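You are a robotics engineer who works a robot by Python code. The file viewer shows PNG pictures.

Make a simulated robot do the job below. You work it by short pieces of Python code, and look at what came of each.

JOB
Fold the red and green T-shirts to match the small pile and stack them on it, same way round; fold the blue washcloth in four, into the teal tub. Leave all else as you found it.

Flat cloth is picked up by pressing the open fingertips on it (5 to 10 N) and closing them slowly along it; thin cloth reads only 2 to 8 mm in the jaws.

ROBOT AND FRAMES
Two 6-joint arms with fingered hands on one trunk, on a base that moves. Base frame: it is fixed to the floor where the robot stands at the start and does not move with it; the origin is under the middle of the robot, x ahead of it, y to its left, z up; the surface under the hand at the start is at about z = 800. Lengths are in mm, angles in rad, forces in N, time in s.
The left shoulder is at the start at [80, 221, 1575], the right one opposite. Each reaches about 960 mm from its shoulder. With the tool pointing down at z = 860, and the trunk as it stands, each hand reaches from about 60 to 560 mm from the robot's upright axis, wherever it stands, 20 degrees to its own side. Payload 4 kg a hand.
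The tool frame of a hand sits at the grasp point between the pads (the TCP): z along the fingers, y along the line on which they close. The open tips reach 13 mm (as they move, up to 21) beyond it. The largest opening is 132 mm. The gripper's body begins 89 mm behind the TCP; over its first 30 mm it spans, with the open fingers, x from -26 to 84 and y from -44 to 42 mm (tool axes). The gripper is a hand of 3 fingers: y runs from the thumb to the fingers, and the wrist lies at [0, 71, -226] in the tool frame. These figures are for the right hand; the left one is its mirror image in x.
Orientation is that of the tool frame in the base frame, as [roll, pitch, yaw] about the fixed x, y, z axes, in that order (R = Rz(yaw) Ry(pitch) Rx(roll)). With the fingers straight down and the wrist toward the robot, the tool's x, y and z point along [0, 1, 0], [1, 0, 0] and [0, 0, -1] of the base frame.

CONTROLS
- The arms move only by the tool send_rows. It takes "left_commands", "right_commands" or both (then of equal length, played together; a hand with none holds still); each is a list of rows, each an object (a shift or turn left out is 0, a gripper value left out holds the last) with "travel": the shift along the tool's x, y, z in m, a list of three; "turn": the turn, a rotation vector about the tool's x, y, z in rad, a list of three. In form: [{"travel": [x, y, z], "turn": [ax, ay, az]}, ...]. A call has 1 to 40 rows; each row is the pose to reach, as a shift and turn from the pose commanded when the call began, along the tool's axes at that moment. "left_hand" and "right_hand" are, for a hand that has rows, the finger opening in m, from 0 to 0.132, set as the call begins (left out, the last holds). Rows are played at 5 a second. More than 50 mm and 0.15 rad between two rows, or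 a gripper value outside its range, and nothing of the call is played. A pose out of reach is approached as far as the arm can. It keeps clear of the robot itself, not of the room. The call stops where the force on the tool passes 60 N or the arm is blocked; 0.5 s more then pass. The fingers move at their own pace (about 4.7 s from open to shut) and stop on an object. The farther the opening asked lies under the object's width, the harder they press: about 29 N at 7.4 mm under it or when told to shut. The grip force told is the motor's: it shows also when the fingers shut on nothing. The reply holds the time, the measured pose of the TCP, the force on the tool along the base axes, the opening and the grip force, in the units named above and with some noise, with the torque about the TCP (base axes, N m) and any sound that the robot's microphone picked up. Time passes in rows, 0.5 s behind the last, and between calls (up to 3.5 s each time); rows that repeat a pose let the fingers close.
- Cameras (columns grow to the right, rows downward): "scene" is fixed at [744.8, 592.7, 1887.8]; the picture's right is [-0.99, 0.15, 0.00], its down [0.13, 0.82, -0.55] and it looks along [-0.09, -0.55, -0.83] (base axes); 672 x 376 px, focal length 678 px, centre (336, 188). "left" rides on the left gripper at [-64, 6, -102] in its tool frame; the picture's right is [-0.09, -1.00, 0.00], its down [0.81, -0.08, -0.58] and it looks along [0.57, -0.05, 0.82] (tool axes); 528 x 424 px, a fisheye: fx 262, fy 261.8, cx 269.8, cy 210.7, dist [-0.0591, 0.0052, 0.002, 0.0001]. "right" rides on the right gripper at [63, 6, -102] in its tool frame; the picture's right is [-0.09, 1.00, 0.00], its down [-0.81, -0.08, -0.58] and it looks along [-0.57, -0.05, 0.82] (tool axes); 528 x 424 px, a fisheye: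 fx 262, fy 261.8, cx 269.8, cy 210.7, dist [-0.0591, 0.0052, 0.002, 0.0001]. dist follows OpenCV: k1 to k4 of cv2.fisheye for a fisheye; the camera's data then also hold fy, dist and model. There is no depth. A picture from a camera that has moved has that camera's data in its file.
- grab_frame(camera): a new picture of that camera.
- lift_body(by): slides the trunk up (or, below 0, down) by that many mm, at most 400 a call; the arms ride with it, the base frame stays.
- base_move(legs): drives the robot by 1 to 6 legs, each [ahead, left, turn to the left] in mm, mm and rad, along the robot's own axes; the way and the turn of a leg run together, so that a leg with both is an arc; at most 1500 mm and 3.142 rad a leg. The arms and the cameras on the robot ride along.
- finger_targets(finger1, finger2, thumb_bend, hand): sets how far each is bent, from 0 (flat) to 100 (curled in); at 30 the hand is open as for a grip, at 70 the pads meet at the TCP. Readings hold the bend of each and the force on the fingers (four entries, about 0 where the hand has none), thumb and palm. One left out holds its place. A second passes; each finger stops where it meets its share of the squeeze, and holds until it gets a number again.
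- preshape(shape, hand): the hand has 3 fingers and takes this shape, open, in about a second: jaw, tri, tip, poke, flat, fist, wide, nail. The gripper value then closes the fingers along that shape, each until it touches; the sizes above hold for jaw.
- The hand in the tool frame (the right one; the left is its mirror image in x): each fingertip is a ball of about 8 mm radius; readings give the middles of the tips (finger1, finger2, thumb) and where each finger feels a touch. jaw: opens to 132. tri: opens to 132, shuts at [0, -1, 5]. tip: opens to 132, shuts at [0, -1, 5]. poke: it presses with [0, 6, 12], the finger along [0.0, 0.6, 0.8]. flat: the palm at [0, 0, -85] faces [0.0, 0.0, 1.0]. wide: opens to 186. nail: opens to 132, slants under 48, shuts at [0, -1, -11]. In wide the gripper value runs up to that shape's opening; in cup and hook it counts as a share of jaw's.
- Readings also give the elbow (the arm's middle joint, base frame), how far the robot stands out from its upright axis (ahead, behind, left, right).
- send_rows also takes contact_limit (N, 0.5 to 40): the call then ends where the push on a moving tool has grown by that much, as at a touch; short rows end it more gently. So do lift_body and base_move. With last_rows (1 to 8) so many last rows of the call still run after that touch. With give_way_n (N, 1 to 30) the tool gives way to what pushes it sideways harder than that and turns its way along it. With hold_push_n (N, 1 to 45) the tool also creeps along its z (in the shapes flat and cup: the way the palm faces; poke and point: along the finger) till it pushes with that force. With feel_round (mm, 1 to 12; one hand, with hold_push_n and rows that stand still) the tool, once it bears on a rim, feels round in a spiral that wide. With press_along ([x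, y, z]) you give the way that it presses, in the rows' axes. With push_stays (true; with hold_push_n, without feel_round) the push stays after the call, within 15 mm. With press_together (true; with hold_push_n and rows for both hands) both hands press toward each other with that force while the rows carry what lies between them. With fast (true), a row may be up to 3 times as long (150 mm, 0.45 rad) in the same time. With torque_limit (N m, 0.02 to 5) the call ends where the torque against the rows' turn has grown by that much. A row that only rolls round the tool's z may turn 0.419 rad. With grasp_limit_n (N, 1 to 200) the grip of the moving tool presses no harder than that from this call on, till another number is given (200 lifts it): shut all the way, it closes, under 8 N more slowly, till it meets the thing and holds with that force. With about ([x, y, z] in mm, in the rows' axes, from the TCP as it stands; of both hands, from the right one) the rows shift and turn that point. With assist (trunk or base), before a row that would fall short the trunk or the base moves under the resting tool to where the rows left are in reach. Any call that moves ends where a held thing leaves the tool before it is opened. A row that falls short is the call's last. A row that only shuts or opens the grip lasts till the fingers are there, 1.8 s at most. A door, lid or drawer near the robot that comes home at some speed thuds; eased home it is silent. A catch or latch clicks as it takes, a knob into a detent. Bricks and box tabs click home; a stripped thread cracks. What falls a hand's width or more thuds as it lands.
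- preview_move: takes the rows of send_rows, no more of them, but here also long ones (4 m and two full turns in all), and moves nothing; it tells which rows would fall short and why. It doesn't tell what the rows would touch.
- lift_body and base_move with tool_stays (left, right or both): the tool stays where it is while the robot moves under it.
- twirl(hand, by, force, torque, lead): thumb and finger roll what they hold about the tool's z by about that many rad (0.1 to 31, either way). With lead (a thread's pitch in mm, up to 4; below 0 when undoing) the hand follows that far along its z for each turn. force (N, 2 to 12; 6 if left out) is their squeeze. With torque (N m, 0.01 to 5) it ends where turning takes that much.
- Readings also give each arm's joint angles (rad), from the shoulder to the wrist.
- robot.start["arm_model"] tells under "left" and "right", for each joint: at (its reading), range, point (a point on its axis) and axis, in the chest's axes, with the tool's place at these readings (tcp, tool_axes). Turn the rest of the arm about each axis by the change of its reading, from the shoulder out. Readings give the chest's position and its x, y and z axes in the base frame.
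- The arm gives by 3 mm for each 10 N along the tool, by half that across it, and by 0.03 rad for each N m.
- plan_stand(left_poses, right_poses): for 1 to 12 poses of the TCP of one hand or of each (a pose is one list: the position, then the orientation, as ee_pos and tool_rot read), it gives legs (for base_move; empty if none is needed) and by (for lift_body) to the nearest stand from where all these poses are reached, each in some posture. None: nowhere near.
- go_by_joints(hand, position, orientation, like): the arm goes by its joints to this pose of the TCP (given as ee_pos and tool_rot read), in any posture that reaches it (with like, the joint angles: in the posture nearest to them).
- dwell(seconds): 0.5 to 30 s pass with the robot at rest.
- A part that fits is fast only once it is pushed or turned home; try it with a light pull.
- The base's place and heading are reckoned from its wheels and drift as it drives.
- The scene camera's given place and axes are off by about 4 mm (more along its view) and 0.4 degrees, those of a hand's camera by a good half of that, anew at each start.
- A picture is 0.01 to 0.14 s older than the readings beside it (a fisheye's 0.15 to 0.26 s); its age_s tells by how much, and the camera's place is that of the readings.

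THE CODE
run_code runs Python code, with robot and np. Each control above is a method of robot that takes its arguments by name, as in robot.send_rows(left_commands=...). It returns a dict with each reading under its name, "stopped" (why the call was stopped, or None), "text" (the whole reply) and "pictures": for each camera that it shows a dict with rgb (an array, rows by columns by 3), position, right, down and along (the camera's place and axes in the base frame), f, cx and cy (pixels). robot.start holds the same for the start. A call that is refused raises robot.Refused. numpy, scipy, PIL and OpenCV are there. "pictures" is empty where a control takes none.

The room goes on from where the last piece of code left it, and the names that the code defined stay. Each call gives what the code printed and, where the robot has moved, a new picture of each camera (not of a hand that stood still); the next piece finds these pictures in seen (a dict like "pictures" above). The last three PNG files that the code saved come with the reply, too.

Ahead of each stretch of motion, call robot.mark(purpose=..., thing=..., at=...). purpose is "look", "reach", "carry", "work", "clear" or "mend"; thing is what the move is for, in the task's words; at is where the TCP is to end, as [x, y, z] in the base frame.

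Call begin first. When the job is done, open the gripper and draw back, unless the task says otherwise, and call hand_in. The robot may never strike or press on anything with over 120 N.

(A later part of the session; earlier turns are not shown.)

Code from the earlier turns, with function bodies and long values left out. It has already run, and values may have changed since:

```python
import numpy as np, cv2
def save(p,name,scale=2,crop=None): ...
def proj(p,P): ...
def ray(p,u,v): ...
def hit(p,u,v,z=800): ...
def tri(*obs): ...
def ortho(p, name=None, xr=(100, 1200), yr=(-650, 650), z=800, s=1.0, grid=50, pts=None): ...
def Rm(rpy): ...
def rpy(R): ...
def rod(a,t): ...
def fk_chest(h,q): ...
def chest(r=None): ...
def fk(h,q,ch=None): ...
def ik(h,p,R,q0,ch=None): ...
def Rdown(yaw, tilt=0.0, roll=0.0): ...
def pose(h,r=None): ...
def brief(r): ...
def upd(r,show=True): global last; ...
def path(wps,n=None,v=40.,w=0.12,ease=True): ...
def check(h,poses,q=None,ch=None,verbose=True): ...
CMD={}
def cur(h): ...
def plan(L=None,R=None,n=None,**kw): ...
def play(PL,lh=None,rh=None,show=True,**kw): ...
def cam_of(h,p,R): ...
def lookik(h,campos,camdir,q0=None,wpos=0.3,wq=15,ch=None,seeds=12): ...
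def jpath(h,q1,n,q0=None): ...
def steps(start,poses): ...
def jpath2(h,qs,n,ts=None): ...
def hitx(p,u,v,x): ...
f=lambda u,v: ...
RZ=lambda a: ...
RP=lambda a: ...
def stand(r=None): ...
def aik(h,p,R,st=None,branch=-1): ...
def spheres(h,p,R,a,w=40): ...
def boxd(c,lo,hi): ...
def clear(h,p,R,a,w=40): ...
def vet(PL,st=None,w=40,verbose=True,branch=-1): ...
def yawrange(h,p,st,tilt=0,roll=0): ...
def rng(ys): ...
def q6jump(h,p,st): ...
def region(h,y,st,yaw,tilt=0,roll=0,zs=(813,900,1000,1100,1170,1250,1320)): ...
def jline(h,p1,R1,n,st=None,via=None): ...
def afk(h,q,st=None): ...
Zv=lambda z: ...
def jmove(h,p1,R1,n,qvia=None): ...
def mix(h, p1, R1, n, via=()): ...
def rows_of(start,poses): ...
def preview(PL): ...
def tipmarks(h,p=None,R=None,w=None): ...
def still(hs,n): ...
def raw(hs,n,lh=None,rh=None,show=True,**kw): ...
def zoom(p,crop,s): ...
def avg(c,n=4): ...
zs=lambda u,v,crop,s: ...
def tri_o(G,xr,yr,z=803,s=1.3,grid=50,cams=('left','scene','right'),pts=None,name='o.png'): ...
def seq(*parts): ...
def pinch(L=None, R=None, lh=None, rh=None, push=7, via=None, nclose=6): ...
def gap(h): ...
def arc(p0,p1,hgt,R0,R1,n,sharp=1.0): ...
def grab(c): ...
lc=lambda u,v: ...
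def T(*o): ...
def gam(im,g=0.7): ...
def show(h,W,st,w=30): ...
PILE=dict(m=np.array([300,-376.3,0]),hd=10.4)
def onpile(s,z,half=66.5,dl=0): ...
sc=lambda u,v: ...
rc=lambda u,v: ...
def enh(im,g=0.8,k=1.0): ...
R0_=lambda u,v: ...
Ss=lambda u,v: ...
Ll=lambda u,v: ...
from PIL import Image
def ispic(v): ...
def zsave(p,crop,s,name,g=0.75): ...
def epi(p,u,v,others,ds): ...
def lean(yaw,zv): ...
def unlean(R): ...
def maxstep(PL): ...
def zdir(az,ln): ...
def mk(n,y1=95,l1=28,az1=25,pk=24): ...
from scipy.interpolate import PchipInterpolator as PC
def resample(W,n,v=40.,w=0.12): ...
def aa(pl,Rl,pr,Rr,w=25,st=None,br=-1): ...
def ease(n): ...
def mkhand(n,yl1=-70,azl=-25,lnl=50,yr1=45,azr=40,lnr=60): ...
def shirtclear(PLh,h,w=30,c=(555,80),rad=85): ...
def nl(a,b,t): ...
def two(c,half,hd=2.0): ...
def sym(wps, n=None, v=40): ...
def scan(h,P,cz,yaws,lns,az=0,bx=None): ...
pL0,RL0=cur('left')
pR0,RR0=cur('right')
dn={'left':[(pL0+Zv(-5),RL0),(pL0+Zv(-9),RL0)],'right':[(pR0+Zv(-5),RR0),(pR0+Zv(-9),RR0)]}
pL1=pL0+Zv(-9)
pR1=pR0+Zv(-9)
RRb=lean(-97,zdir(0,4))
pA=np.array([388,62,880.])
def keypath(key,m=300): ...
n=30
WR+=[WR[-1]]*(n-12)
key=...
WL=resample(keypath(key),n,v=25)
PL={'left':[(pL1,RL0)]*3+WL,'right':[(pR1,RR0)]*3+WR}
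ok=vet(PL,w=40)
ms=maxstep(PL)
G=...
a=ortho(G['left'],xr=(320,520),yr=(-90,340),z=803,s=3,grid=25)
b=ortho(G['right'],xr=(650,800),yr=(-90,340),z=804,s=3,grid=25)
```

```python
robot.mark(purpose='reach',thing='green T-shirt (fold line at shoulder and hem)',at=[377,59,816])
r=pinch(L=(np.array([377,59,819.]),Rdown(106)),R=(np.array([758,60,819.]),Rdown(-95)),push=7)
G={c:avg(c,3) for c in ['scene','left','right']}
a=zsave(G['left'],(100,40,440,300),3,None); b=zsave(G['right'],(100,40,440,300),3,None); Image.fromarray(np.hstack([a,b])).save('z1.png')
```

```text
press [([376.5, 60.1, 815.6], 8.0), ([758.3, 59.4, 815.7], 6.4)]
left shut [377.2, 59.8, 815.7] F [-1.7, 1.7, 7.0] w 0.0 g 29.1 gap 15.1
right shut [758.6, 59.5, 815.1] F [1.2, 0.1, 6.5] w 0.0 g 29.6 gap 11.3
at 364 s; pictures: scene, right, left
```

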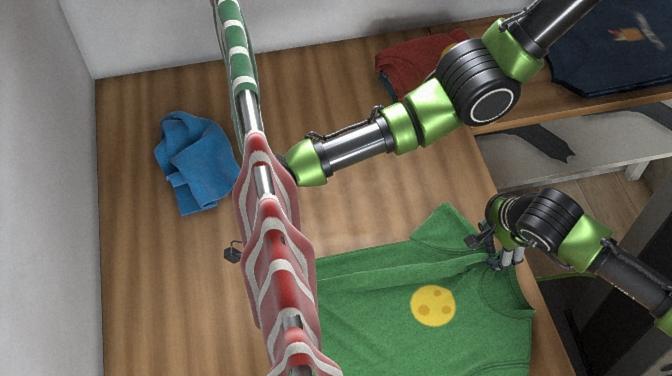

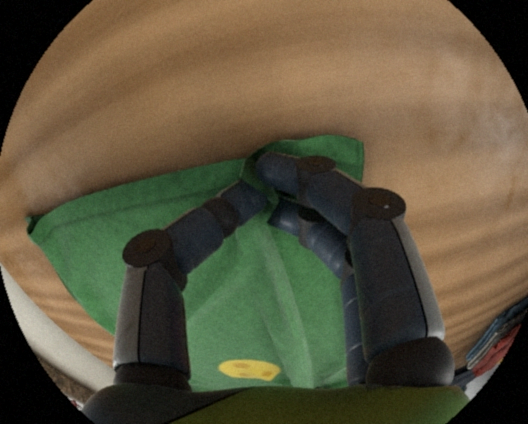

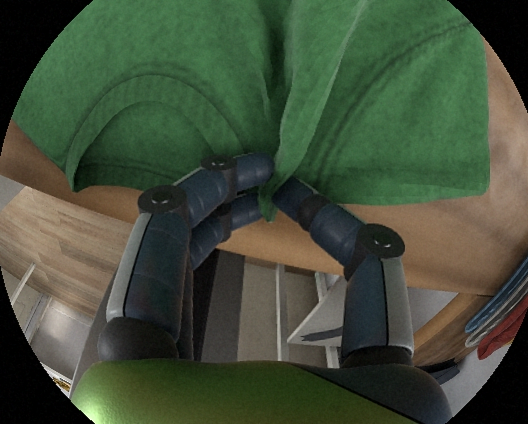

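```python
CMD.clear(); pL0,RL0=cur('left'); pR0,RR0=cur('right'); D0=np.linalg.norm(pL0-pR0); M0=(pL0+pR0)/2; print(D0,M0)
M1=np.array([520,135,1000.])
def sw(t):
    ang=np.interp(t,[0,.12,1],[180,179,93]); a=np.radians(ang); s=(180-ang)/87
    zR=np.interp(t,[0,.12,.45,1],[816,846,872,1000]); zL=np.interp(t,[0,.12,.45,1],[816,856,945,1000])
    hz=np.sqrt((D0-1.5)**2-(zL-zR)**2); M=M0+(M1-M0)*min(1,s*1.4); d=np.array([np.cos(a),np.sin(a),0])*hz/2
    pl=M+d; pr=M-d; pl[2]=zL; pr[2]=zR
    return (pl,lean(106+(42-106)*s,zdir(-20*(1-s),46*s))),(pr,lean(-95+(-152+95)*s,zdir(0,6*np.sin(np.pi*s))))
n=18; ts=ease(n); PL={'left':[sw(t)[0] for t in ts],'right':[sw(t)[1] for t in ts]}
ok=vet(PL,w=0); ms=maxstep(PL); print(ok,ms)
for cz in (1580,):
  for bx in (-142,):
    show('left',[((260,325,1160),lean(42,zdir(0,46))),((260,325,905),lean(42,zdir(0,30)))],(bx,106,cz,0)); show('right',[((280,-55,1160),lean(-152,zdir(0,0))),((280,-55,905),lean(-152,zdir(0,0)))],(bx,106,cz,0))
for bx in (110,140):
    print(bx)
    show('left',[((695,335,850),lean(35,zdir(0,22))),((340,330,822),lean(25,zdir(0,45)))],(bx,106,1580,0)); show('right',[((715,-45,850),lean(-152,zdir(0,5))),((360,-50,822),lean(-160,zdir(0,40)))],(bx,106,1580,0))
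```

```text
381.4005899313739 [567.9   59.65 815.4 ]
left n 18 margin 0.04 (row 11 joint 3) Dmax 455 jump 0.20 {'towel': 237, 'wallR': 551, 'wallF': 524, 'counter': 88, 'table': 85} qend [ 0.22 -0.4   2.48  0.52 -1.9   0.55]
right n 18 margin 0.17 (row 17 joint 6) Dmax 689 jump 0.12 {'towel': 20, 'wallR': 352, 'wallF': 227, 'counter': 392, 'table': 83} qend [-0.1  -0.11  2.35  0.25 -1.58  2.83]
 arm-arm 85 at row 1
True {'left': (np.float64(31.2), 0.099), 'right': (np.float64(25.4), 0.071)}
  l [ 260.  325. 1160.] mg 0.08 j3 D 306 q [ 0.22 -0.4   2.48  0.52 -1.9   0.54] el [-174.  303. 1219.] W [ 134.  372. 1355.] {}
  l [260. 325. 905.] mg 0.45 j5 D 525 q [ 0.17 -0.29  1.72  0.43 -1.55  0.41] el [-136.  315. 1210.] W [ 193.  372. 1127.] {}
  r [ 280.  -55. 1160.] mg 0.17 j6 D 346 q [-0.09 -0.12  2.36  0.25 -1.58  2.83] el [ -73. -115. 1203.] W [ 217.  -88. 1386.] {}
  r [280. -55. 905.] mg 0.41 j6 D 533 q [-0.09 -0.23  1.69  0.34 -0.83  2.6 ] el [-117. -120. 1206.] W [ 217.  -88. 1131.] {}
110
  l [695. 335. 850.] mg 0.56 j3 D 694 q [ 0.1   0.41  0.76  0.36 -1.43  0.34] el [ 366.  345. 1250.] W [ 664.  376. 1081.] {'towel': 33}
  l [340. 330. 822.] mg 0.49 j1 D 556 q [ 0.67 -0.66  1.6   0.35 -1.03 -0.54] el [  28.  203. 1260.] W [ 226.  360. 1027.] {'table': 59}
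  r [715. -45. 850.] mg 0.67 j6 D 681 q [-0.08  0.3   0.88  0.54 -0.51  2.33] el [ 332. -103. 1233.] W [ 633.  -78. 1069.] {}
  r [360. -50. 822.] mg -0.16 j0 D 630 q [-2.03 -0.51  1.23 -1.26 -1.57 -0.92] el [ 251. -250. 1235.] W [164. -74. 952.] {'table': 59}
140
  l [695. 335. 850.] mg 0.51 j5 D 674 q [ 0.11  0.29  0.94  0.35 -1.49  0.35] el [ 357.  342. 1231.] W [ 664.  376. 1081.] {'towel': 33}
  l [340. 330. 822.] mg 0.46 j1 D 554 q [ 1.23 -0.7   1.6   0.24 -1.14 -1.03] el [ 144.  128. 1268.] W [ 226.  360. 1027.] {'table': 59}
  r [715. -45. 850.] mg 0.61 j6 D 661 q [-0.09  0.2   1.03  0.5  -0.54  2.39] el [ 325. -105. 1220.] W [ 633.  -78. 1069.] {}
  r [360. -50. 822.] mg -0.59 j0 D 631 q [-2.46 -0.48  1.22 -0.93 -1.84 -0.81] el [ 322. -202. 1230.] W [164. -74. 952.] {'table': 59}
at 364 s; pictures: none, as the robot has not moved
```

```python
print(cur('left')[0],cur('right')[0],stand())
n=18; ts=ease(n); PL={'left':[sw(t)[0] for t in ts],'right':[sw(t)[1] for t in ts]}
ok=vet(PL,w=0) and preview(PL)
if ok:
    robot.mark(purpose='work',thing='green T-shirt (fold the first side back)',at=[530,-55,1160])
    r=play(PL)
    if not r['stopped']:
        r=robot.lift_body(by=162); upd(r); CMD.clear()
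    G={c:avg(c,3) for c in ['scene','left','right']}
```

```text
[377.2  59.8 815.7] [758.6  59.5 815.1] (106.9, 106.7, 1420.2, -0.006)
left n 18 margin 0.04 (row 11 joint 3) Dmax 455 jump 0.20 {'towel': 237, 'wallR': 551, 'wallF': 524, 'counter': 88, 'table': 85} qend [ 0.22 -0.4   2.48  0.52 -1.9   0.55]
right n 18 margin 0.17 (row 17 joint 6) Dmax 689 jump 0.12 {'towel': 20, 'wallR': 352, 'wallF': 227, 'counter': 392, 'table': 83} qend [-0.1  -0.11  2.35  0.25 -1.58  2.83]
 arm-arm 85 at row 1
preview: ["left hand would fall short: row 12, 13, 14, 15, 16 (row 12: the arm would meet the robot's body; short by 9.0 mm and 0.035 rad; another posture of the arm reaches the last pose; with assist the robot looks for a place from which the rows are in reach)"]
at 364 s; pictures: scene
```

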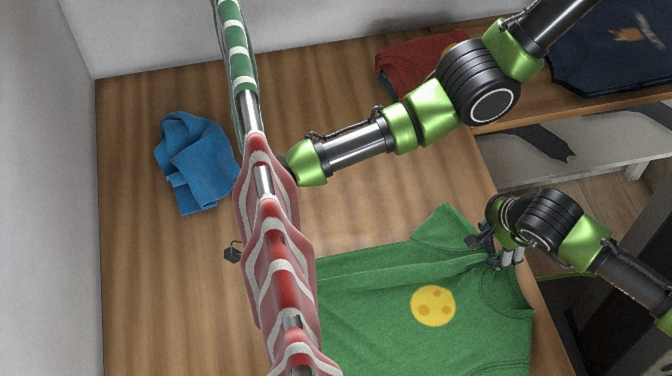

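```python
M1=np.array([540,135,992.])
def sw(t):
    ang=np.interp(t,[0,.12,1],[180,179,93]); a=np.radians(ang); s=(180-ang)/87
    zR=np.interp(t,[0,.12,.5,.75,1],[816,846,866,915,992]); zL=np.interp(t,[0,.12,.5,.75,1],[816,852,900,940,992])
    hz=np.sqrt((D0-1.5)**2-(zL-zR)**2); M=M0+(M1-M0)*s; d=np.array([np.cos(a),np.sin(a),0])*hz/2
    pl=M+d; pr=M-d; pl[2]=zL; pr[2]=zR
    return (pl,lean(106+(44-106)*s,zdir(-20*(1-s),44*s**1.3))),(pr,lean(-95+(-152+95)*s,zdir(0,9*np.sin(np.pi*s))))
n=18; ts=ease(n); PL={'left':[sw(t)[0] for t in ts],'right':[sw(t)[1] for t in ts]}
ok=vet(PL,w=0); print(maxstep(PL)); ok=ok and preview(PL)
if ok:
    robot.mark(purpose='work',thing='green T-shirt (fold the first side back)',at=[550,-55,1156])
    r=play(PL)
    if not r['stopped']:
        r=robot.lift_body(by=164); upd(r); CMD.clear()
    G={c:avg(c,3) for c in ['scene','left','right']}
```

```text
left n 18 margin 0.08 (row 15 joint 5) Dmax 456 jump 0.18 {'towel': 214, 'wallR': 551, 'wallF': 504, 'counter': 88, 'table': 84} qend [ 0.21 -0.32  2.42  0.53 -1.92  0.61]
right n 18 margin 0.18 (row 17 joint 6) Dmax 689 jump 0.12 {'towel': 23, 'wallR': 350, 'wallF': 227, 'counter': 392, 'table': 83} qend [-0.09 -0.07  2.28  0.25 -1.55  2.82]
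 arm-arm 85 at row 1
{'left': (np.float64(25.7), 0.103), 'right': (np.float64(27.9), 0.075)}
preview: ['every row is in reach']
t=367.8 stopped=None
 l p=[529.3, 324.6, 989.6] rpy=[2.534, 0.498, 2.182] F=[-0.5, 1.5, -0.1] w=0.0 g=29.6 q=[0.21, -0.34, 0.0, 2.42, 0.52, -1.91, 0.61]
 r p=[549.2, -54.2, 989.6] rpy=[3.138, -0.004, -1.082] F=[1.6, 0.5, 0.4] w=0.0 g=28.6 q=[-0.1, -0.09, 0.0, 2.29, 0.24, -1.55, 2.83]
 base [106.0, 103.8, -0.006] chest [106.8, 106.3, 1420.1]
 left joints allow a turn about the tool's z of: [0.349, -0.349] | right joints allow a turn about the tool's z of: [0.175, -0.873]
t=370.4 stopped=None
 l p=[529.5, 324.8, 1152.9] rpy=[2.534, 0.498, 2.182] F=[-1.2, 1.1, -0.1] w=0.0 g=28.7 q=[0.21, -0.34, 0.0, 2.42, 0.52, -1.91, 0.61]
 r p=[549.7, -54.3, 1153.4] rpy=[3.135, -0.004, -1.084] F=[1.4, 0.1, -0.3] w=0.0 g=28.9 q=[-0.1, -0.08, 0.0, 2.29, 0.24, -1.55, 2.83]
 base [106.0, 103.8, -0.006] chest [107.3, 106.3, 1583.7]
at 371 s; pictures: scene, right, left
```

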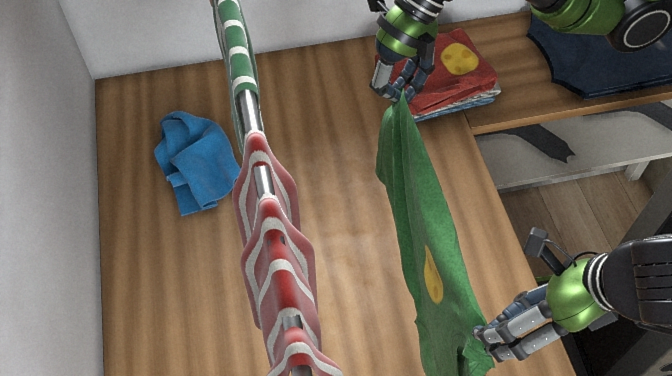

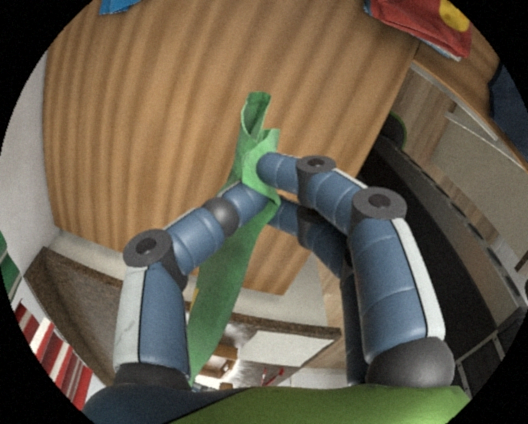

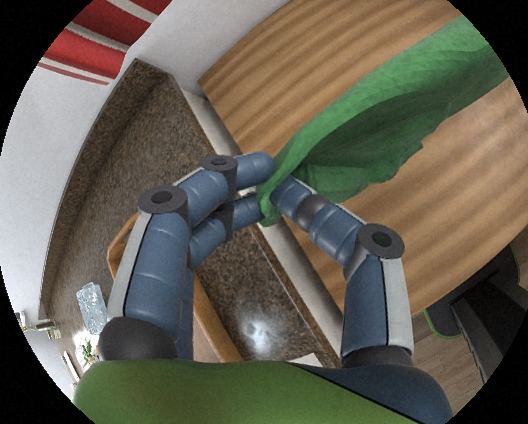

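```python
G={c:avg(c,6) for c in ['scene','left','right']}
zsave(G['right'],(170,70,340,400),4,'z1.png',g=0.9); zsave(G['scene'],(360,70,520,376),4,'z2.png'); zsave(G['left'],(230,0,528,250),4,'z3.png',g=0.65);
```

```text
at 371 s; pictures: z1.png, z2.png, z3.png
```

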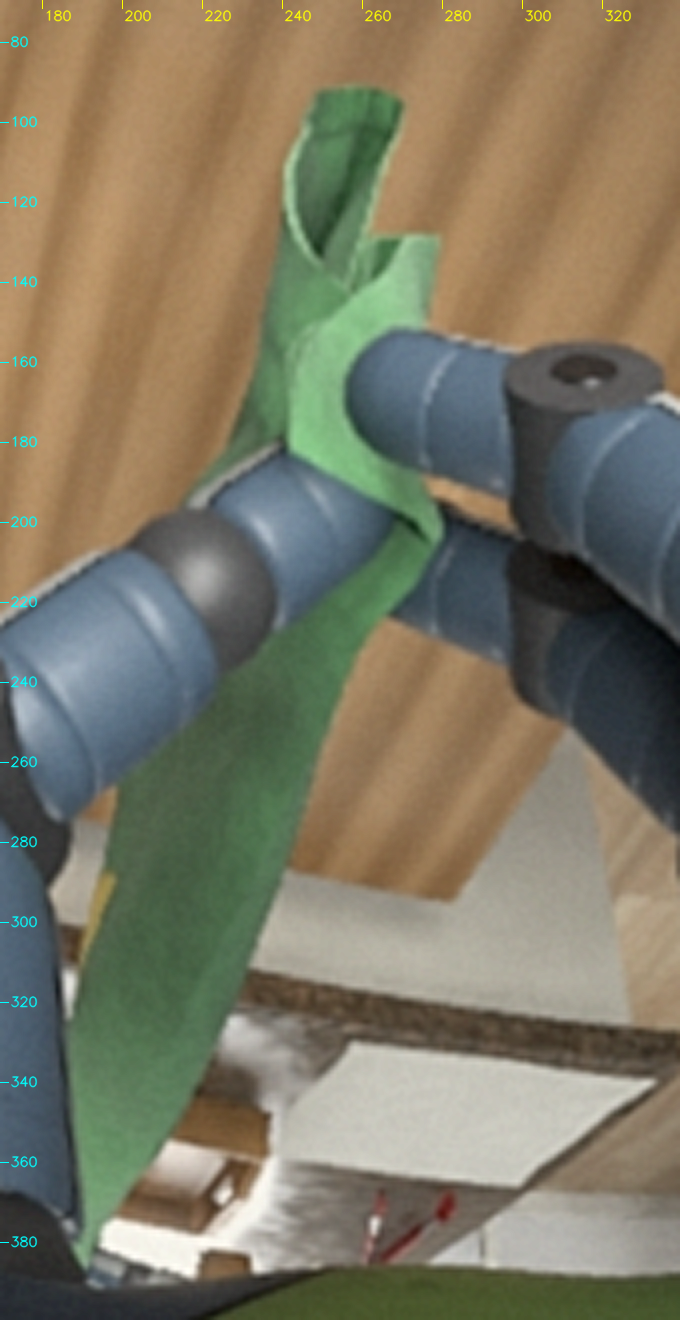

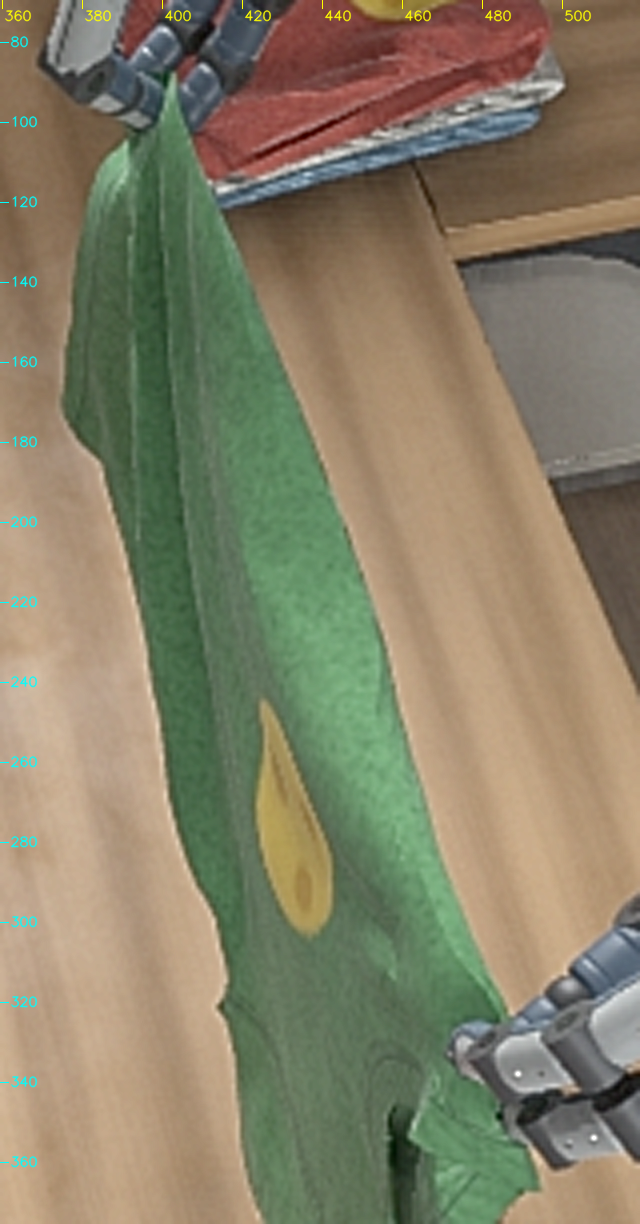

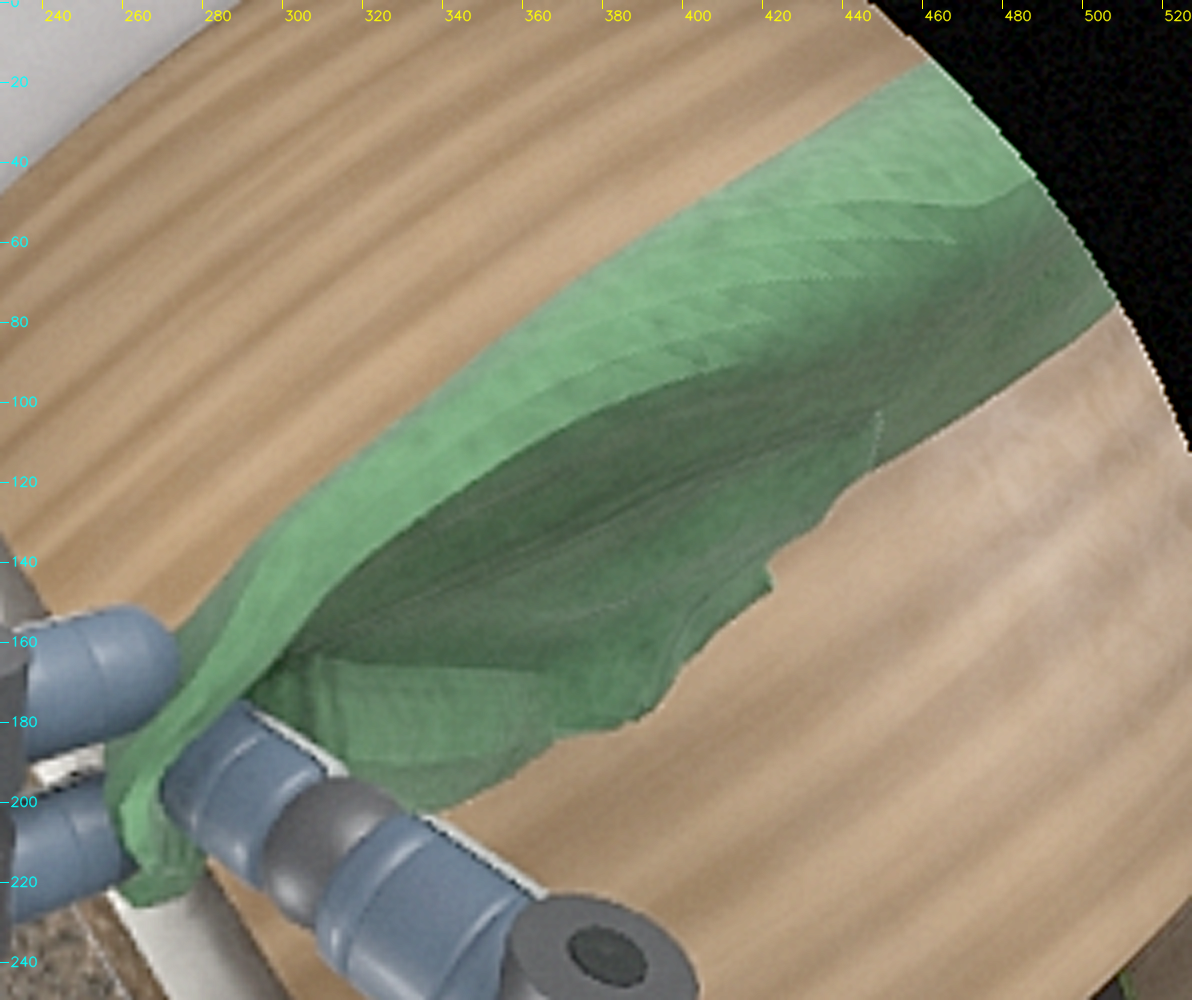

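```python
robot.mark(purpose='work',thing='green T-shirt (fold the second side back)',at=[620,-50,972])
r=robot.base_move(legs=[[-192,0,0]]); upd(r); CMD.clear()
c0=(cur('left')[0]+cur('right')[0])/2; half=np.linalg.norm(cur('left')[0]-cur('right')[0])/2; print(c0,half); yc=c0[1]
RRh=lean(-152,zdir(0,0))
PL=sym([((c0[0]+45,yc+2,1122),half,3,lean(42,zdir(0,44)),lean(-152,zdir(0,2))),((485,yc+6,1050),half,3,lean(38,zdir(0,42)),lean(-153,zdir(0,5))),((560,yc+10,995),half,3,lean(34,zdir(0,40)),lean(-154,zdir(0,8))),((612,yc+12,972),half,3,lean(32,zdir(0,38)),lean(-155,zdir(0,10)))],v=24)
ok=vet(PL,w=0); print(maxstep(PL)); ok=ok and preview(PL)
if ok:
    r=play(PL)
    G={c:avg(c,4) for c in ['scene','left','right']}
    tri_o(G,(280,720),(-130,450),z=803,s=1.08,grid=50,name='o2.png')
```

```text
t=373.6 stopped=None
 l p=[338.0, 325.9, 1153.2] rpy=[2.534, 0.498, 2.182] F=[-1.3, 1.9, -0.6] w=0.0 g=28.7 q=[0.21, -0.34, 0.0, 2.43, 0.52, -1.91, 0.61]
 r p=[357.9, -53.2, 1153.6] rpy=[3.135, -0.004, -1.086] F=[1.5, -0.5, 0.7] w=0.0 g=28.6 q=[-0.1, -0.08, 0.0, 2.29, 0.24, -1.56, 2.83]
 base [-89.3, 105.0, -0.006] chest [-84.3, 107.8, 1583.7]
[ 347.95  136.35 1153.4 ] 189.8110771267051
left n 17 margin 0.10 (row 0 joint 5) Dmax 655 jump 0.11 {'towel': 144, 'wallR': 785, 'wallF': 430, 'counter': 143, 'table': 211} qend [ 0.1   0.41  1.07  0.35 -1.48  0.32]
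right n 17 margin 0.18 (row 0 joint 6) Dmax 666 jump 0.11 {'towel': 108, 'wallR': 364, 'wallF': 425, 'counter': 509, 'table': 230} qend [-0.09  0.45  1.    0.37 -0.64  2.56]
 arm-arm 269 at row 16
{'left': (np.float64(20.8), 0.018), 'right': (np.float64(20.8), 0.015)}
preview: ['every row is in reach']
t=377.8 stopped=None
 l p=[600.8, 337.9, 972.3] rpy=[2.553, 0.335, 2.029] F=[-0.8, 1.3, 0.1] w=0.0 g=28.9 q=[0.1, 0.38, 0.0, 1.13, 0.35, -1.49, 0.32]
 r p=[621.2, -40.3, 972.2] rpy=[-2.984, -0.072, -1.137] F=[0.4, -0.1, 0.8] w=0.0 g=28.5 q=[-0.09, 0.43, 0.0, 1.04, 0.36, -0.66, 2.57]
 base [-89.2, 105.0, -0.006] chest [-82.2, 108.0, 1583.7]
 left joints allow a turn about the tool's z of: [6.283, -5.236] | right joints allow a turn about the tool's z of: [0.175, -1.396]
at 378 s; pictures: scene, right, left, o2.png
```

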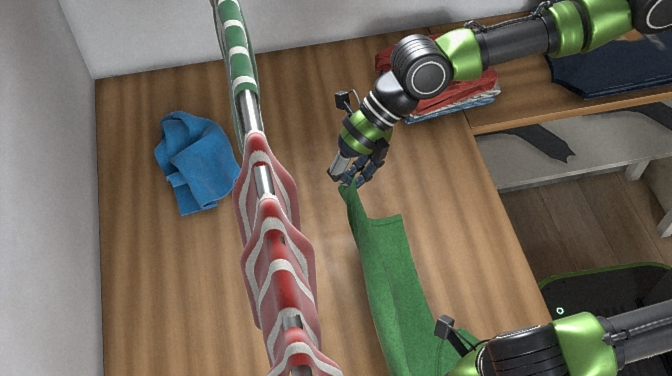

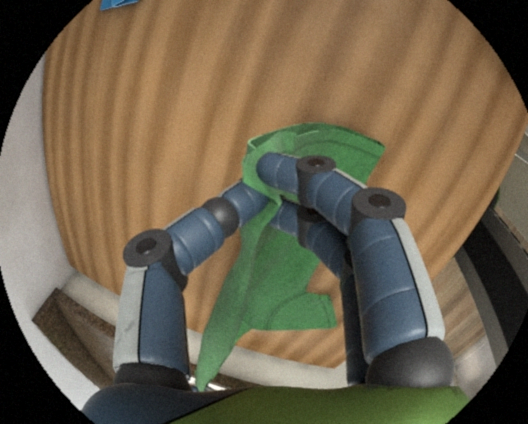

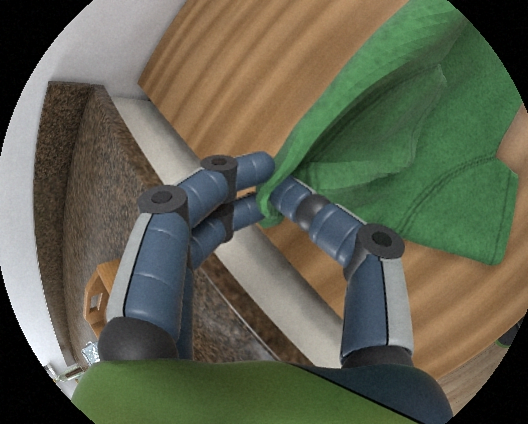

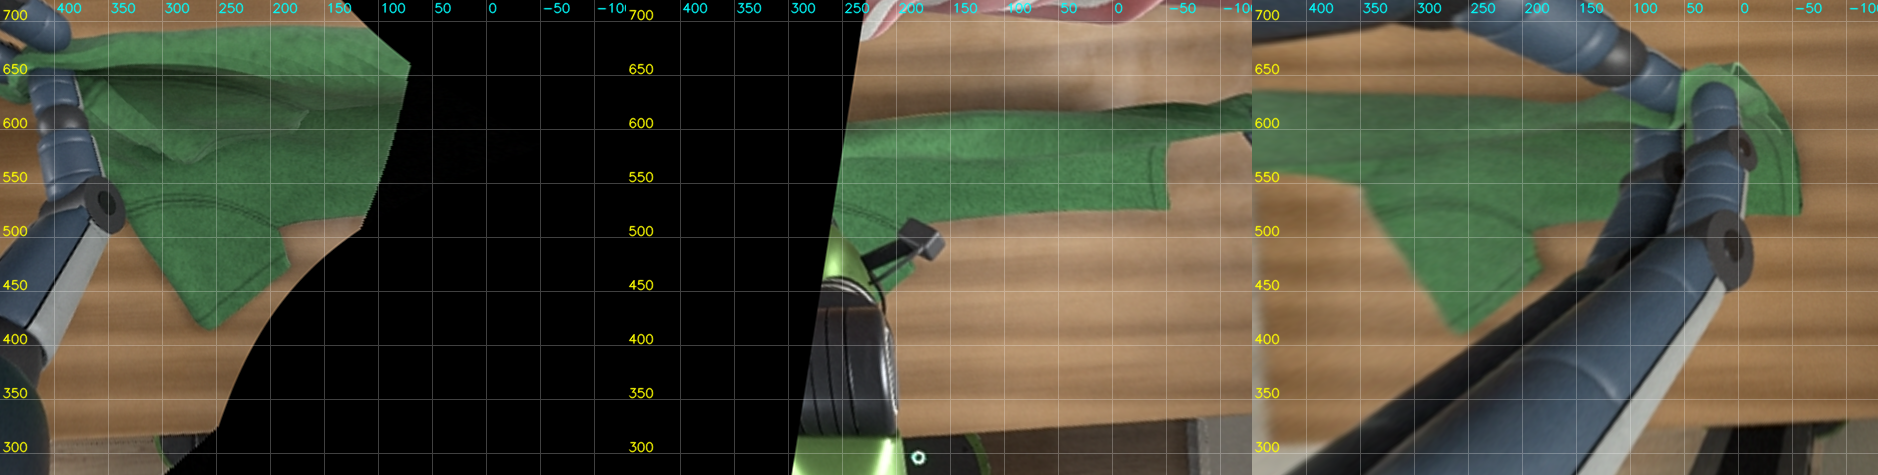

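```python
yc=(cur('left')[0][1]+cur('right')[0][1])/2
def cy(x): return yc+(x-611)*0.05
PL=sym([((558,cy(558),948),half,2.9,lean(30,zdir(0,38)),lean(-155,zdir(0,14))),((500,cy(500),900),half,2.9,lean(27,zdir(0,38)),lean(-157,zdir(0,22))),((455,cy(455),858),half,2.9,lean(24,zdir(0,38)),lean(-159,zdir(0,30))),((428,cy(428),836),half,2.9,lean(22,zdir(0,38)),lean(-160,zdir(0,35))),((410,cy(410),825),half,2.9,lean(22,zdir(0,38)),lean(-160,zdir(0,37)))],v=20)
ok=vet(PL,w=0); print(maxstep(PL)); ok=ok and preview(PL)
if ok:
    robot.mark(purpose='work',thing='green T-shirt (fold the second side back)',at=[420,-51,825])
    r=play(PL)
    G={c:avg(c,4) for c in ['scene','left','right']}
    tri_o(G,(330,680),(-130,450),z=808,s=1.08,grid=50,name='o2.png')
```

```text
left n 16 margin 0.51 (row 2 joint 5) Dmax 649 jump 0.05 {'towel': 152, 'wallR': 781, 'wallF': 437, 'counter': 97, 'table': 64} qend [ 0.09 -0.05  1.24  0.26 -1.21  0.12]
right n 16 margin -0.11 (row 15 joint 4) Dmax 665 jump 0.76 {'towel': 118, 'wallR': 364, 'wallF': 433, 'counter': 477, 'table': 65} qend [-0.16 -0.11  1.01  2.97 -0.42 -0.08]
 arm-arm 261 at row 13
{'left': (np.float64(17.5), 0.017), 'right': (np.float64(17.5), 0.044)}
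at 378 s; pictures: none, as the robot has not moved
```

```python
PL=sym([((558,cy(558),948),half,2.9,lean(30,zdir(0,38)),lean(-154,zdir(15,15))),((500,cy(500),900),half,2.9,lean(27,zdir(0,38)),lean(-154,zdir(22,24))),((455,cy(455),858),half,2.9,lean(24,zdir(0,38)),lean(-154,zdir(22,31))),((428,cy(428),836),half,2.9,lean(22,zdir(0,38)),lean(-154,zdir(21,35))),((410,cy(410),825),half,2.9,lean(22,zdir(0,38)),lean(-154,zdir(20,37)))],v=20)
ok=vet(PL,w=0); print(maxstep(PL)); ok=ok and preview(PL)
if ok:
    robot.mark(purpose='work',thing='green T-shirt (fold the second side back)',at=[420,-51,825])
    r=play(PL)
    G={c:avg(c,4) for c in ['scene','left','right']}
    tri_o(G,(330,680),(-130,450),z=808,s=1.08,grid=50,name='o2.png')
```

```text
left n 16 margin 0.51 (row 2 joint 5) Dmax 649 jump 0.05 {'towel': 152, 'wallR': 781, 'wallF': 437, 'counter': 97, 'table': 64} qend [ 0.09 -0.05  1.24  0.26 -1.21  0.12]
right n 16 margin 0.46 (row 0 joint 6) Dmax 670 jump 0.22 {'towel': 118, 'wallR': 351, 'wallF': 433, 'counter': 499, 'table': 65} qend [ 0.04 -0.08  0.97  2.28 -0.61  0.59]
 arm-arm 270 at row 0
{'left': (np.float64(17.5), 0.017), 'right': (np.float64(17.5), 0.037)}
preview: ['every row is in reach']
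t=382.1 stopped=None
 l p=[399.6, 327.9, 825.3] rpy=[2.512, 0.237, 1.884] F=[0.2, 1.7, 0.6] w=0.0 g=28.9 q=[0.09, -0.06, 0.0, 1.25, 0.26, -1.21, 0.12]
 r p=[418.9, -51.4, 825.3] rpy=[-2.496, -0.059, -1.135] F=[2.9, -1.3, 2.0] w=0.0 g=29.3 q=[0.04, -0.09, 0.0, 0.98, 2.27, -0.61, 0.6]
 base [-89.2, 105.0, -0.006] chest [-84.7, 107.6, 1583.7]
 left joints allow a turn about the tool's z of: [3.316, -2.618] | right joints allow a turn about the tool's z of: [0.349, -5.411]
at 382 s; pictures: scene, right, left, o2.png
```

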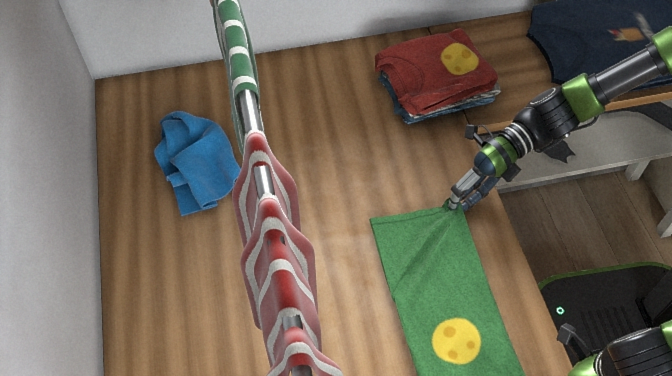

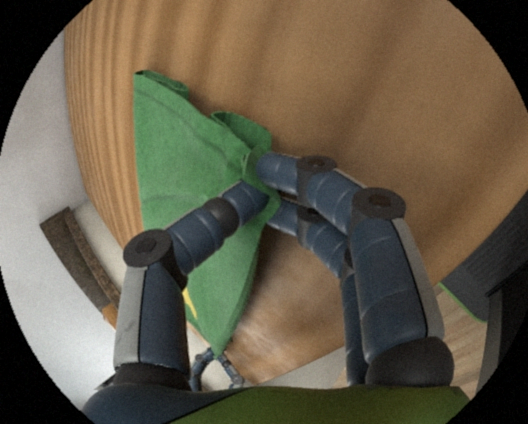

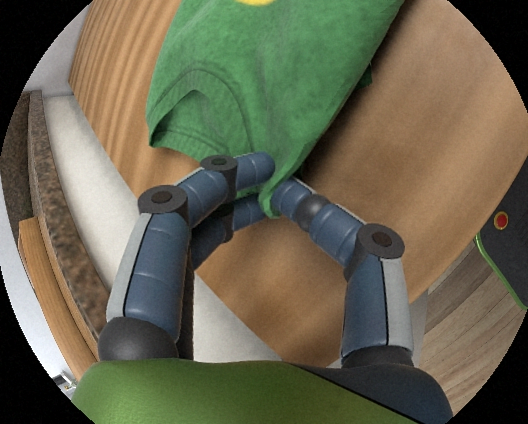

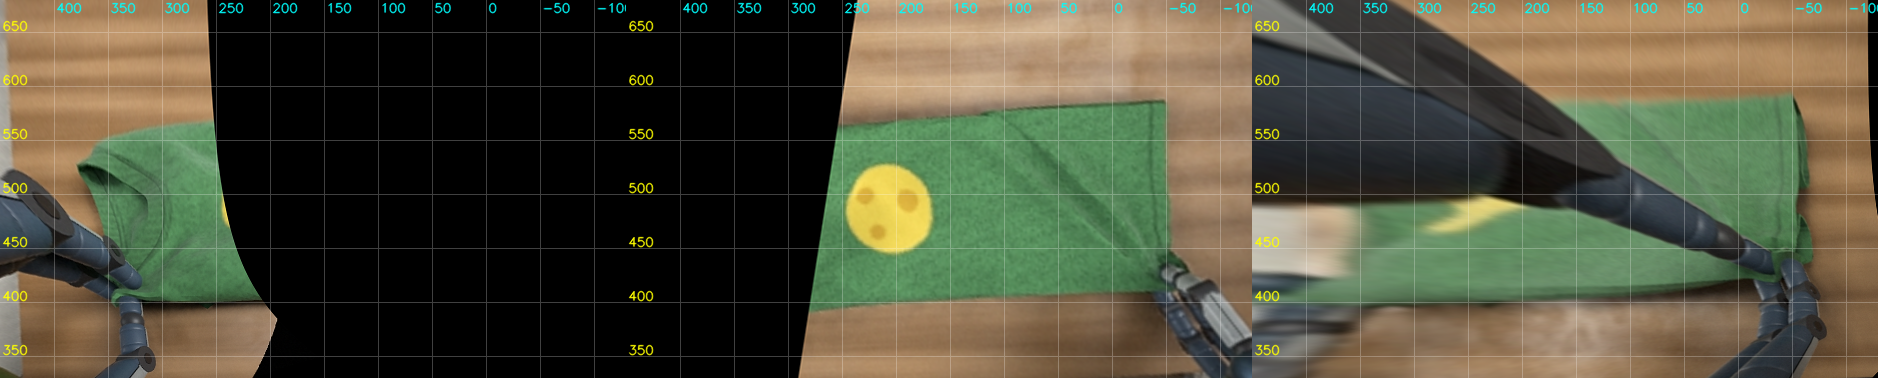

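```python
pL0,RL0=cur('left'); pR0,RR0=cur('right')
pL1=pL0+np.array([-6,0,-2]); pR1=pR0+np.array([-4,0,-1])
robot.mark(purpose='clear',thing='green T-shirt',at=[360,-30,915])
r=play({'left':[(pL1,RL0)]*2,'right':[(pR1,RR0)]*2},show=False)
n=13
WL=path([(pL1+Zv(2),RL0),(pL1+np.array([-22,0,24]),RL0),(np.array([340,300,905.]),lean(55,zdir(0,28))),(np.array([300,235,935.]),lean(88,zdir(0,12)))],n=n)
WR=path([(pR1+Zv(3),RR0),(pR1+np.array([-22,-6,24]),RR0),(np.array([385,-20,905.]),lean(-125,zdir(20,18))),(np.array([385,40,935.]),lean(-95,zdir(20,6)))],n=n)
PL={'left':[(pL1+Zv(1),RL0),(pL1+Zv(2),RL0),(pL1+Zv(2),RL0)]+WL,'right':[(pR1+Zv(1),RR0),(pR1+Zv(3),RR0),(pR1+Zv(3),RR0)]+WR}
ok=vet(PL,w=30); ms=maxstep(PL); print(ms); ok=ok and max(ms['left'][1],ms['right'][1])<0.149 and preview(PL)
if ok:
    r=play(PL,lh=26,rh=26)
    G={c:avg(c,4) for c in ['scene','left','right']}
    tri_o(G,(330,680),(-130,450),z=808,s=1.08,grid=50,name='o2.png')
```

```text
left n 16 margin 0.54 (row 9 joint 5) Dmax 628 jump 0.14 {'towel': 365, 'wallR': 717, 'wallF': 626, 'counter': 96, 'table': 63} qend [-0.08 -0.3   1.81  0.7  -1.33  1.44]
right n 16 margin 0.58 (row 0 joint 4) Dmax 669 jump 0.30 {'towel': 294, 'wallR': 343, 'wallF': 612, 'counter': 386, 'table': 65} qend [-0.21 -0.01  1.53  0.72 -1.28  1.7 ]
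 arm-arm 123 at row 15
{'left': (np.float64(21.3), 0.115), 'right': (np.float64(19.3), 0.109)}
preview: ['every row is in reach']
t=386.8 stopped=None
 l p=[299.6, 234.6, 935.8] rpy=[3.133, 0.208, 3.101] F=[-0.1, 0.1, -0.3] w=26.7 g=0.1 q=[-0.08, -0.31, 0.0, 1.83, 0.7, -1.34, 1.44]
 r p=[383.6, 40.1, 935.2] rpy=[-3.092, -0.099, -0.09] F=[1.4, -1.1, 1.1] w=26.4 g=0.1 q=[-0.21, -0.02, 0.0, 1.56, 0.72, -1.27, 1.7]
 base [-89.2, 105.0, -0.006] chest [-84.9, 107.8, 1583.7]
 left joints allow a turn about the tool's z of: [1.396, -1.047] | right joints allow a turn about the tool's z of: [1.047, -1.396]
at 387 s; pictures: scene, right, left, o2.png
```

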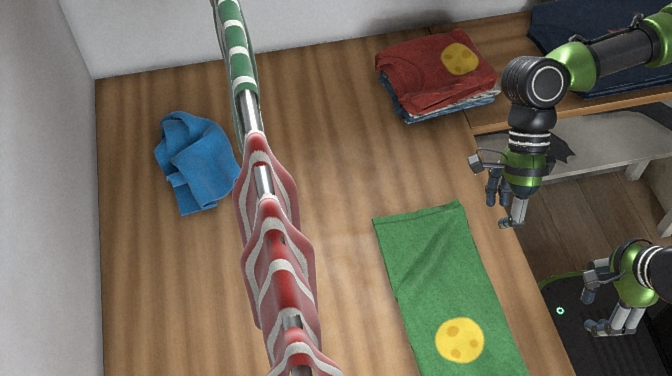

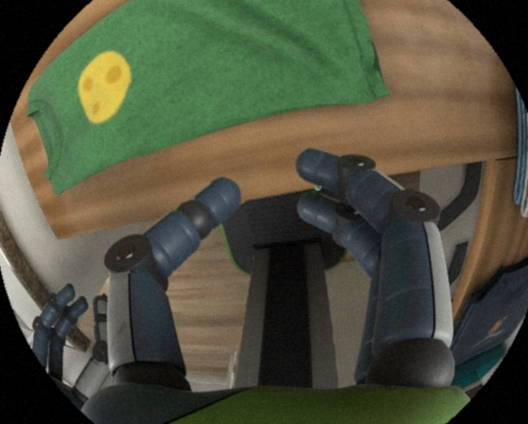

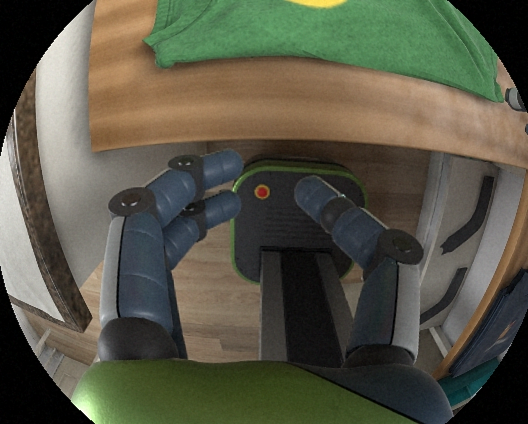

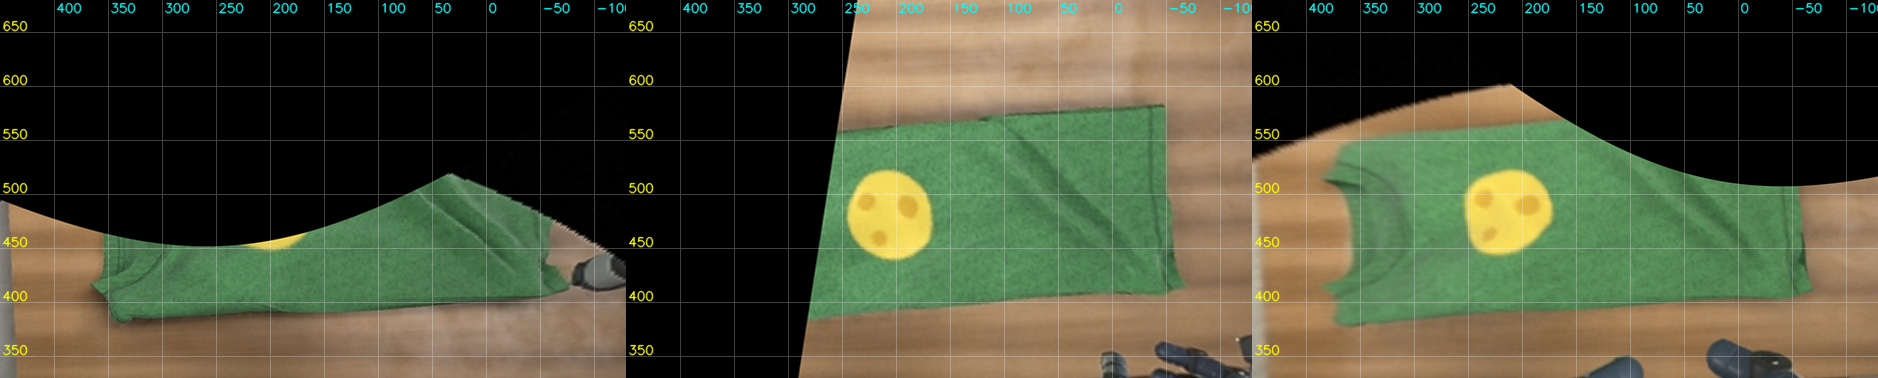

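```python
print(PILE)
S,Lc,Rc=G['scene'],G['left'],G['right']
pLp=np.array([416,153,822.]); pRp=np.array([545,161,822.])
for bx in (75,):
    s2=(bx+4,107,1584,-0.006)
    show('left',[(pLp+Zv(-6),Rdown(93))],s2); show('right',[(pRp+Zv(-6),Rdown(-87))],s2)
    print('aa',aa(pLp,Rdown(93),pRp,Rdown(-87),40,s2))
for cz in (1584,1520):
    s3=(-50,8,cz,-0.35); print(cz)
    for s,z,tl,tr in [(248,1075,60,-46),(185,1055,57,-45),(100,975,50,-42),(25,912,44,-39),(0,902,42,-38)]:
        a,b=onpile(s,z,64.5)
        show('left',[(a,Rdown(22,tl,-12))],s3); show('right',[(b,Rdown(-158,tr,10))],s3); print('   aa %.0f'%aa(a,Rdown(22,tl,-12),b,Rdown(-158,tr,10),0,s3))
```

```text
{'m': array([ 300. , -376.3,    0. ]), 'hd': 10.4}
  l [416. 153. 816.] mg 0.99 j1 D 609 q [-0.38 -0.16  1.34  0.77 -1.    1.63] el [ 133.  336. 1208.] W [ 412.  224. 1042.] {}
  r [545. 161. 816.] mg 0.47 j3 D 703 q [-0.48  0.37  0.67  0.84 -0.91  1.5 ] el [ 304.  -36. 1248.] W [ 549.   90. 1042.] {}
aa 4.600814733259128
1584
  l [ 532. -268. 1075.] mg 0.59 j5 D 643 q [-0.69  0.47  1.15 -0.31 -1.41  1.28] el [ 198.   14. 1267.] W [ 370. -283. 1247.] {}
  r [ 556. -395. 1075.] mg 1.14 j3 D 610 q [ 0.13  0.21  1.34  1.51 -0.73  1.48] el [  45. -278. 1225.] W [ 347. -437. 1178.] {'wallR': 33}
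   aa 7
  l [ 470. -279. 1055.] mg 0.56 j5 D 634 q [-0.79  0.42  1.2  -0.28 -1.44  1.38] el [ 173.   21. 1256.] W [ 317. -291. 1235.] {}
  r [ 494. -406. 1055.] mg 1.12 j3 D 587 q [ 0.23  0.08  1.45  1.5  -0.83  1.47] el [ 1.000e+00 -2.620e+02  1.213e+03] W [ 287. -448. 1162.] {'wallR': 26}
   aa 7
  l [ 387. -295.  975.] mg 0.71 j5 D 659 q [-0.91  0.39  1.05 -0.18 -1.3   1.53] el [ 151.   20. 1252.] W [ 255. -298. 1171.] {}
  r [ 410. -422.  975.] mg 1.04 j5 D 606 q [ 0.38 -0.02  1.36  1.57 -0.96  1.25] el [ -33. -245. 1208.] W [ 209. -461. 1093.] {'wallR': 17}
   aa 8
  l [ 313. -308.  912.] mg 0.64 j3 D 685 q [-1.01  0.42  0.84 -0.09 -1.12  1.64] el [ 135.    5. 1258.] W [ 200. -303. 1120.] {}
  r [ 336. -435.  912.] mg 0.90 j5 D 629 q [ 0.55 -0.06  1.23  1.56 -1.11  1.08] el [ -47. -237. 1207.] W [ 141. -472. 1040.] {'wallR': 9}
   aa 9
  l [ 288. -313.  902.] mg 0.61 j3 D 689 q [-1.05  0.43  0.81 -0.06 -1.09  1.67] el [ 129.    2. 1259.] W [ 183. -305. 1113.] {}
  r [ 312. -440.  902.] mg 0.84 j5 D 629 q [ 0.61 -0.08  1.23  1.53 -1.16  1.06] el [ -51. -232. 1207.] W [ 118. -476. 1033.] {'wallR': 7}
   aa 10
1520
  l [ 532. -268. 1075.] mg 0.42 j5 D 612 q [-0.69  0.48  1.33 -0.31 -1.59  1.23] el [ 199.   12. 1204.] W [ 370. -283. 1247.] {}
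  r [ 556. -395. 1075.] mg 1.03 j3 D 569 q [ 0.13  0.2   1.53  1.31 -0.77  1.75] el [  43. -277. 1160.] W [ 347. -437. 1178.] {'wallR': 33}
   aa 7
  l [ 470. -279. 1055.] mg 0.39 j5 D 602 q [-0.79  0.42  1.38 -0.27 -1.62  1.33] el [ 174.   19. 1193.] W [ 317. -291. 1235.] {}
  r [ 494. -406. 1055.] mg 0.92 j3 D 543 q [ 0.23  0.07  1.65  1.33 -0.85  1.72] el [  -2. -260. 1149.] W [ 287. -448. 1162.] {'wallR': 26}
   aa 7
  l [ 387. -295.  975.] mg 0.51 j5 D 620 q [-0.91  0.36  1.28 -0.17 -1.5   1.49] el [ 148.   29. 1183.] W [ 255. -298. 1171.] {}
  r [ 410. -422.  975.] mg 0.97 j3 D 555 q [ 0.38 -0.06  1.6   1.44 -0.98  1.48] el [ -45. -234. 1143.] W [ 209. -461. 1093.] {'wallR': 17}
   aa 8
  l [ 313. -308.  912.] mg 0.65 j5 D 644 q [-1.01  0.35  1.15 -0.09 -1.35  1.62] el [ 130.   28. 1182.] W [ 200. -303. 1120.] {}
  r [ 336. -435.  912.] mg 0.88 j5 D 574 q [ 0.55 -0.13  1.51  1.46 -1.12  1.3 ] el [ -64. -215. 1143.] W [ 141. -472. 1040.] {'wallR': 9}
   aa 9
  l [ 288. -313.  902.] mg 0.68 j5 D 647 q [-1.05  0.35  1.13 -0.06 -1.33  1.65] el [ 124.   27. 1181.] W [ 183. -305. 1113.] {}
  r [ 312. -440.  902.] mg 0.83 j5 D 574 q [ 0.61 -0.16  1.51  1.44 -1.18  1.28] el [ -68. -208. 1144.] W [ 118. -476. 1033.] {'wallR': 7}
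   aa 10
at 387 s; pictures: none, as the robot has not moved
```

```python
robot.mark(purpose='reach',thing='green T-shirt (middle of both folded edges)',at=[546,161,816])
r=robot.base_move(legs=[[172,0,0]]); upd(r); CMD.clear()
G={c:avg(c,4) for c in ['scene','left','right']}
tri_o(G,(330,680),(-130,450),z=808,s=1.08,grid=50,name='o2.png',pts=[pLp,pRp])
```

```text
t=388.2 stopped=None
 l p=[473.9, 233.4, 934.6] rpy=[3.133, 0.204, 3.101] F=[0.7, 0.4, 0.1] w=26.7 g=0.1 q=[-0.08, -0.32, 0.0, 1.83, 0.7, -1.34, 1.44]
 r p=[558.5, 38.9, 934.3] rpy=[-3.093, -0.094, -0.09] F=[1.7, -0.7, 1.0] w=26.4 g=0.1 q=[-0.21, -0.03, 0.0, 1.57, 0.72, -1.27, 1.7]
 base [84.0, 106.7, -0.007] chest [95.1, 106.1, 1583.7]
at 388 s; pictures: scene, right, left, o2.png
```

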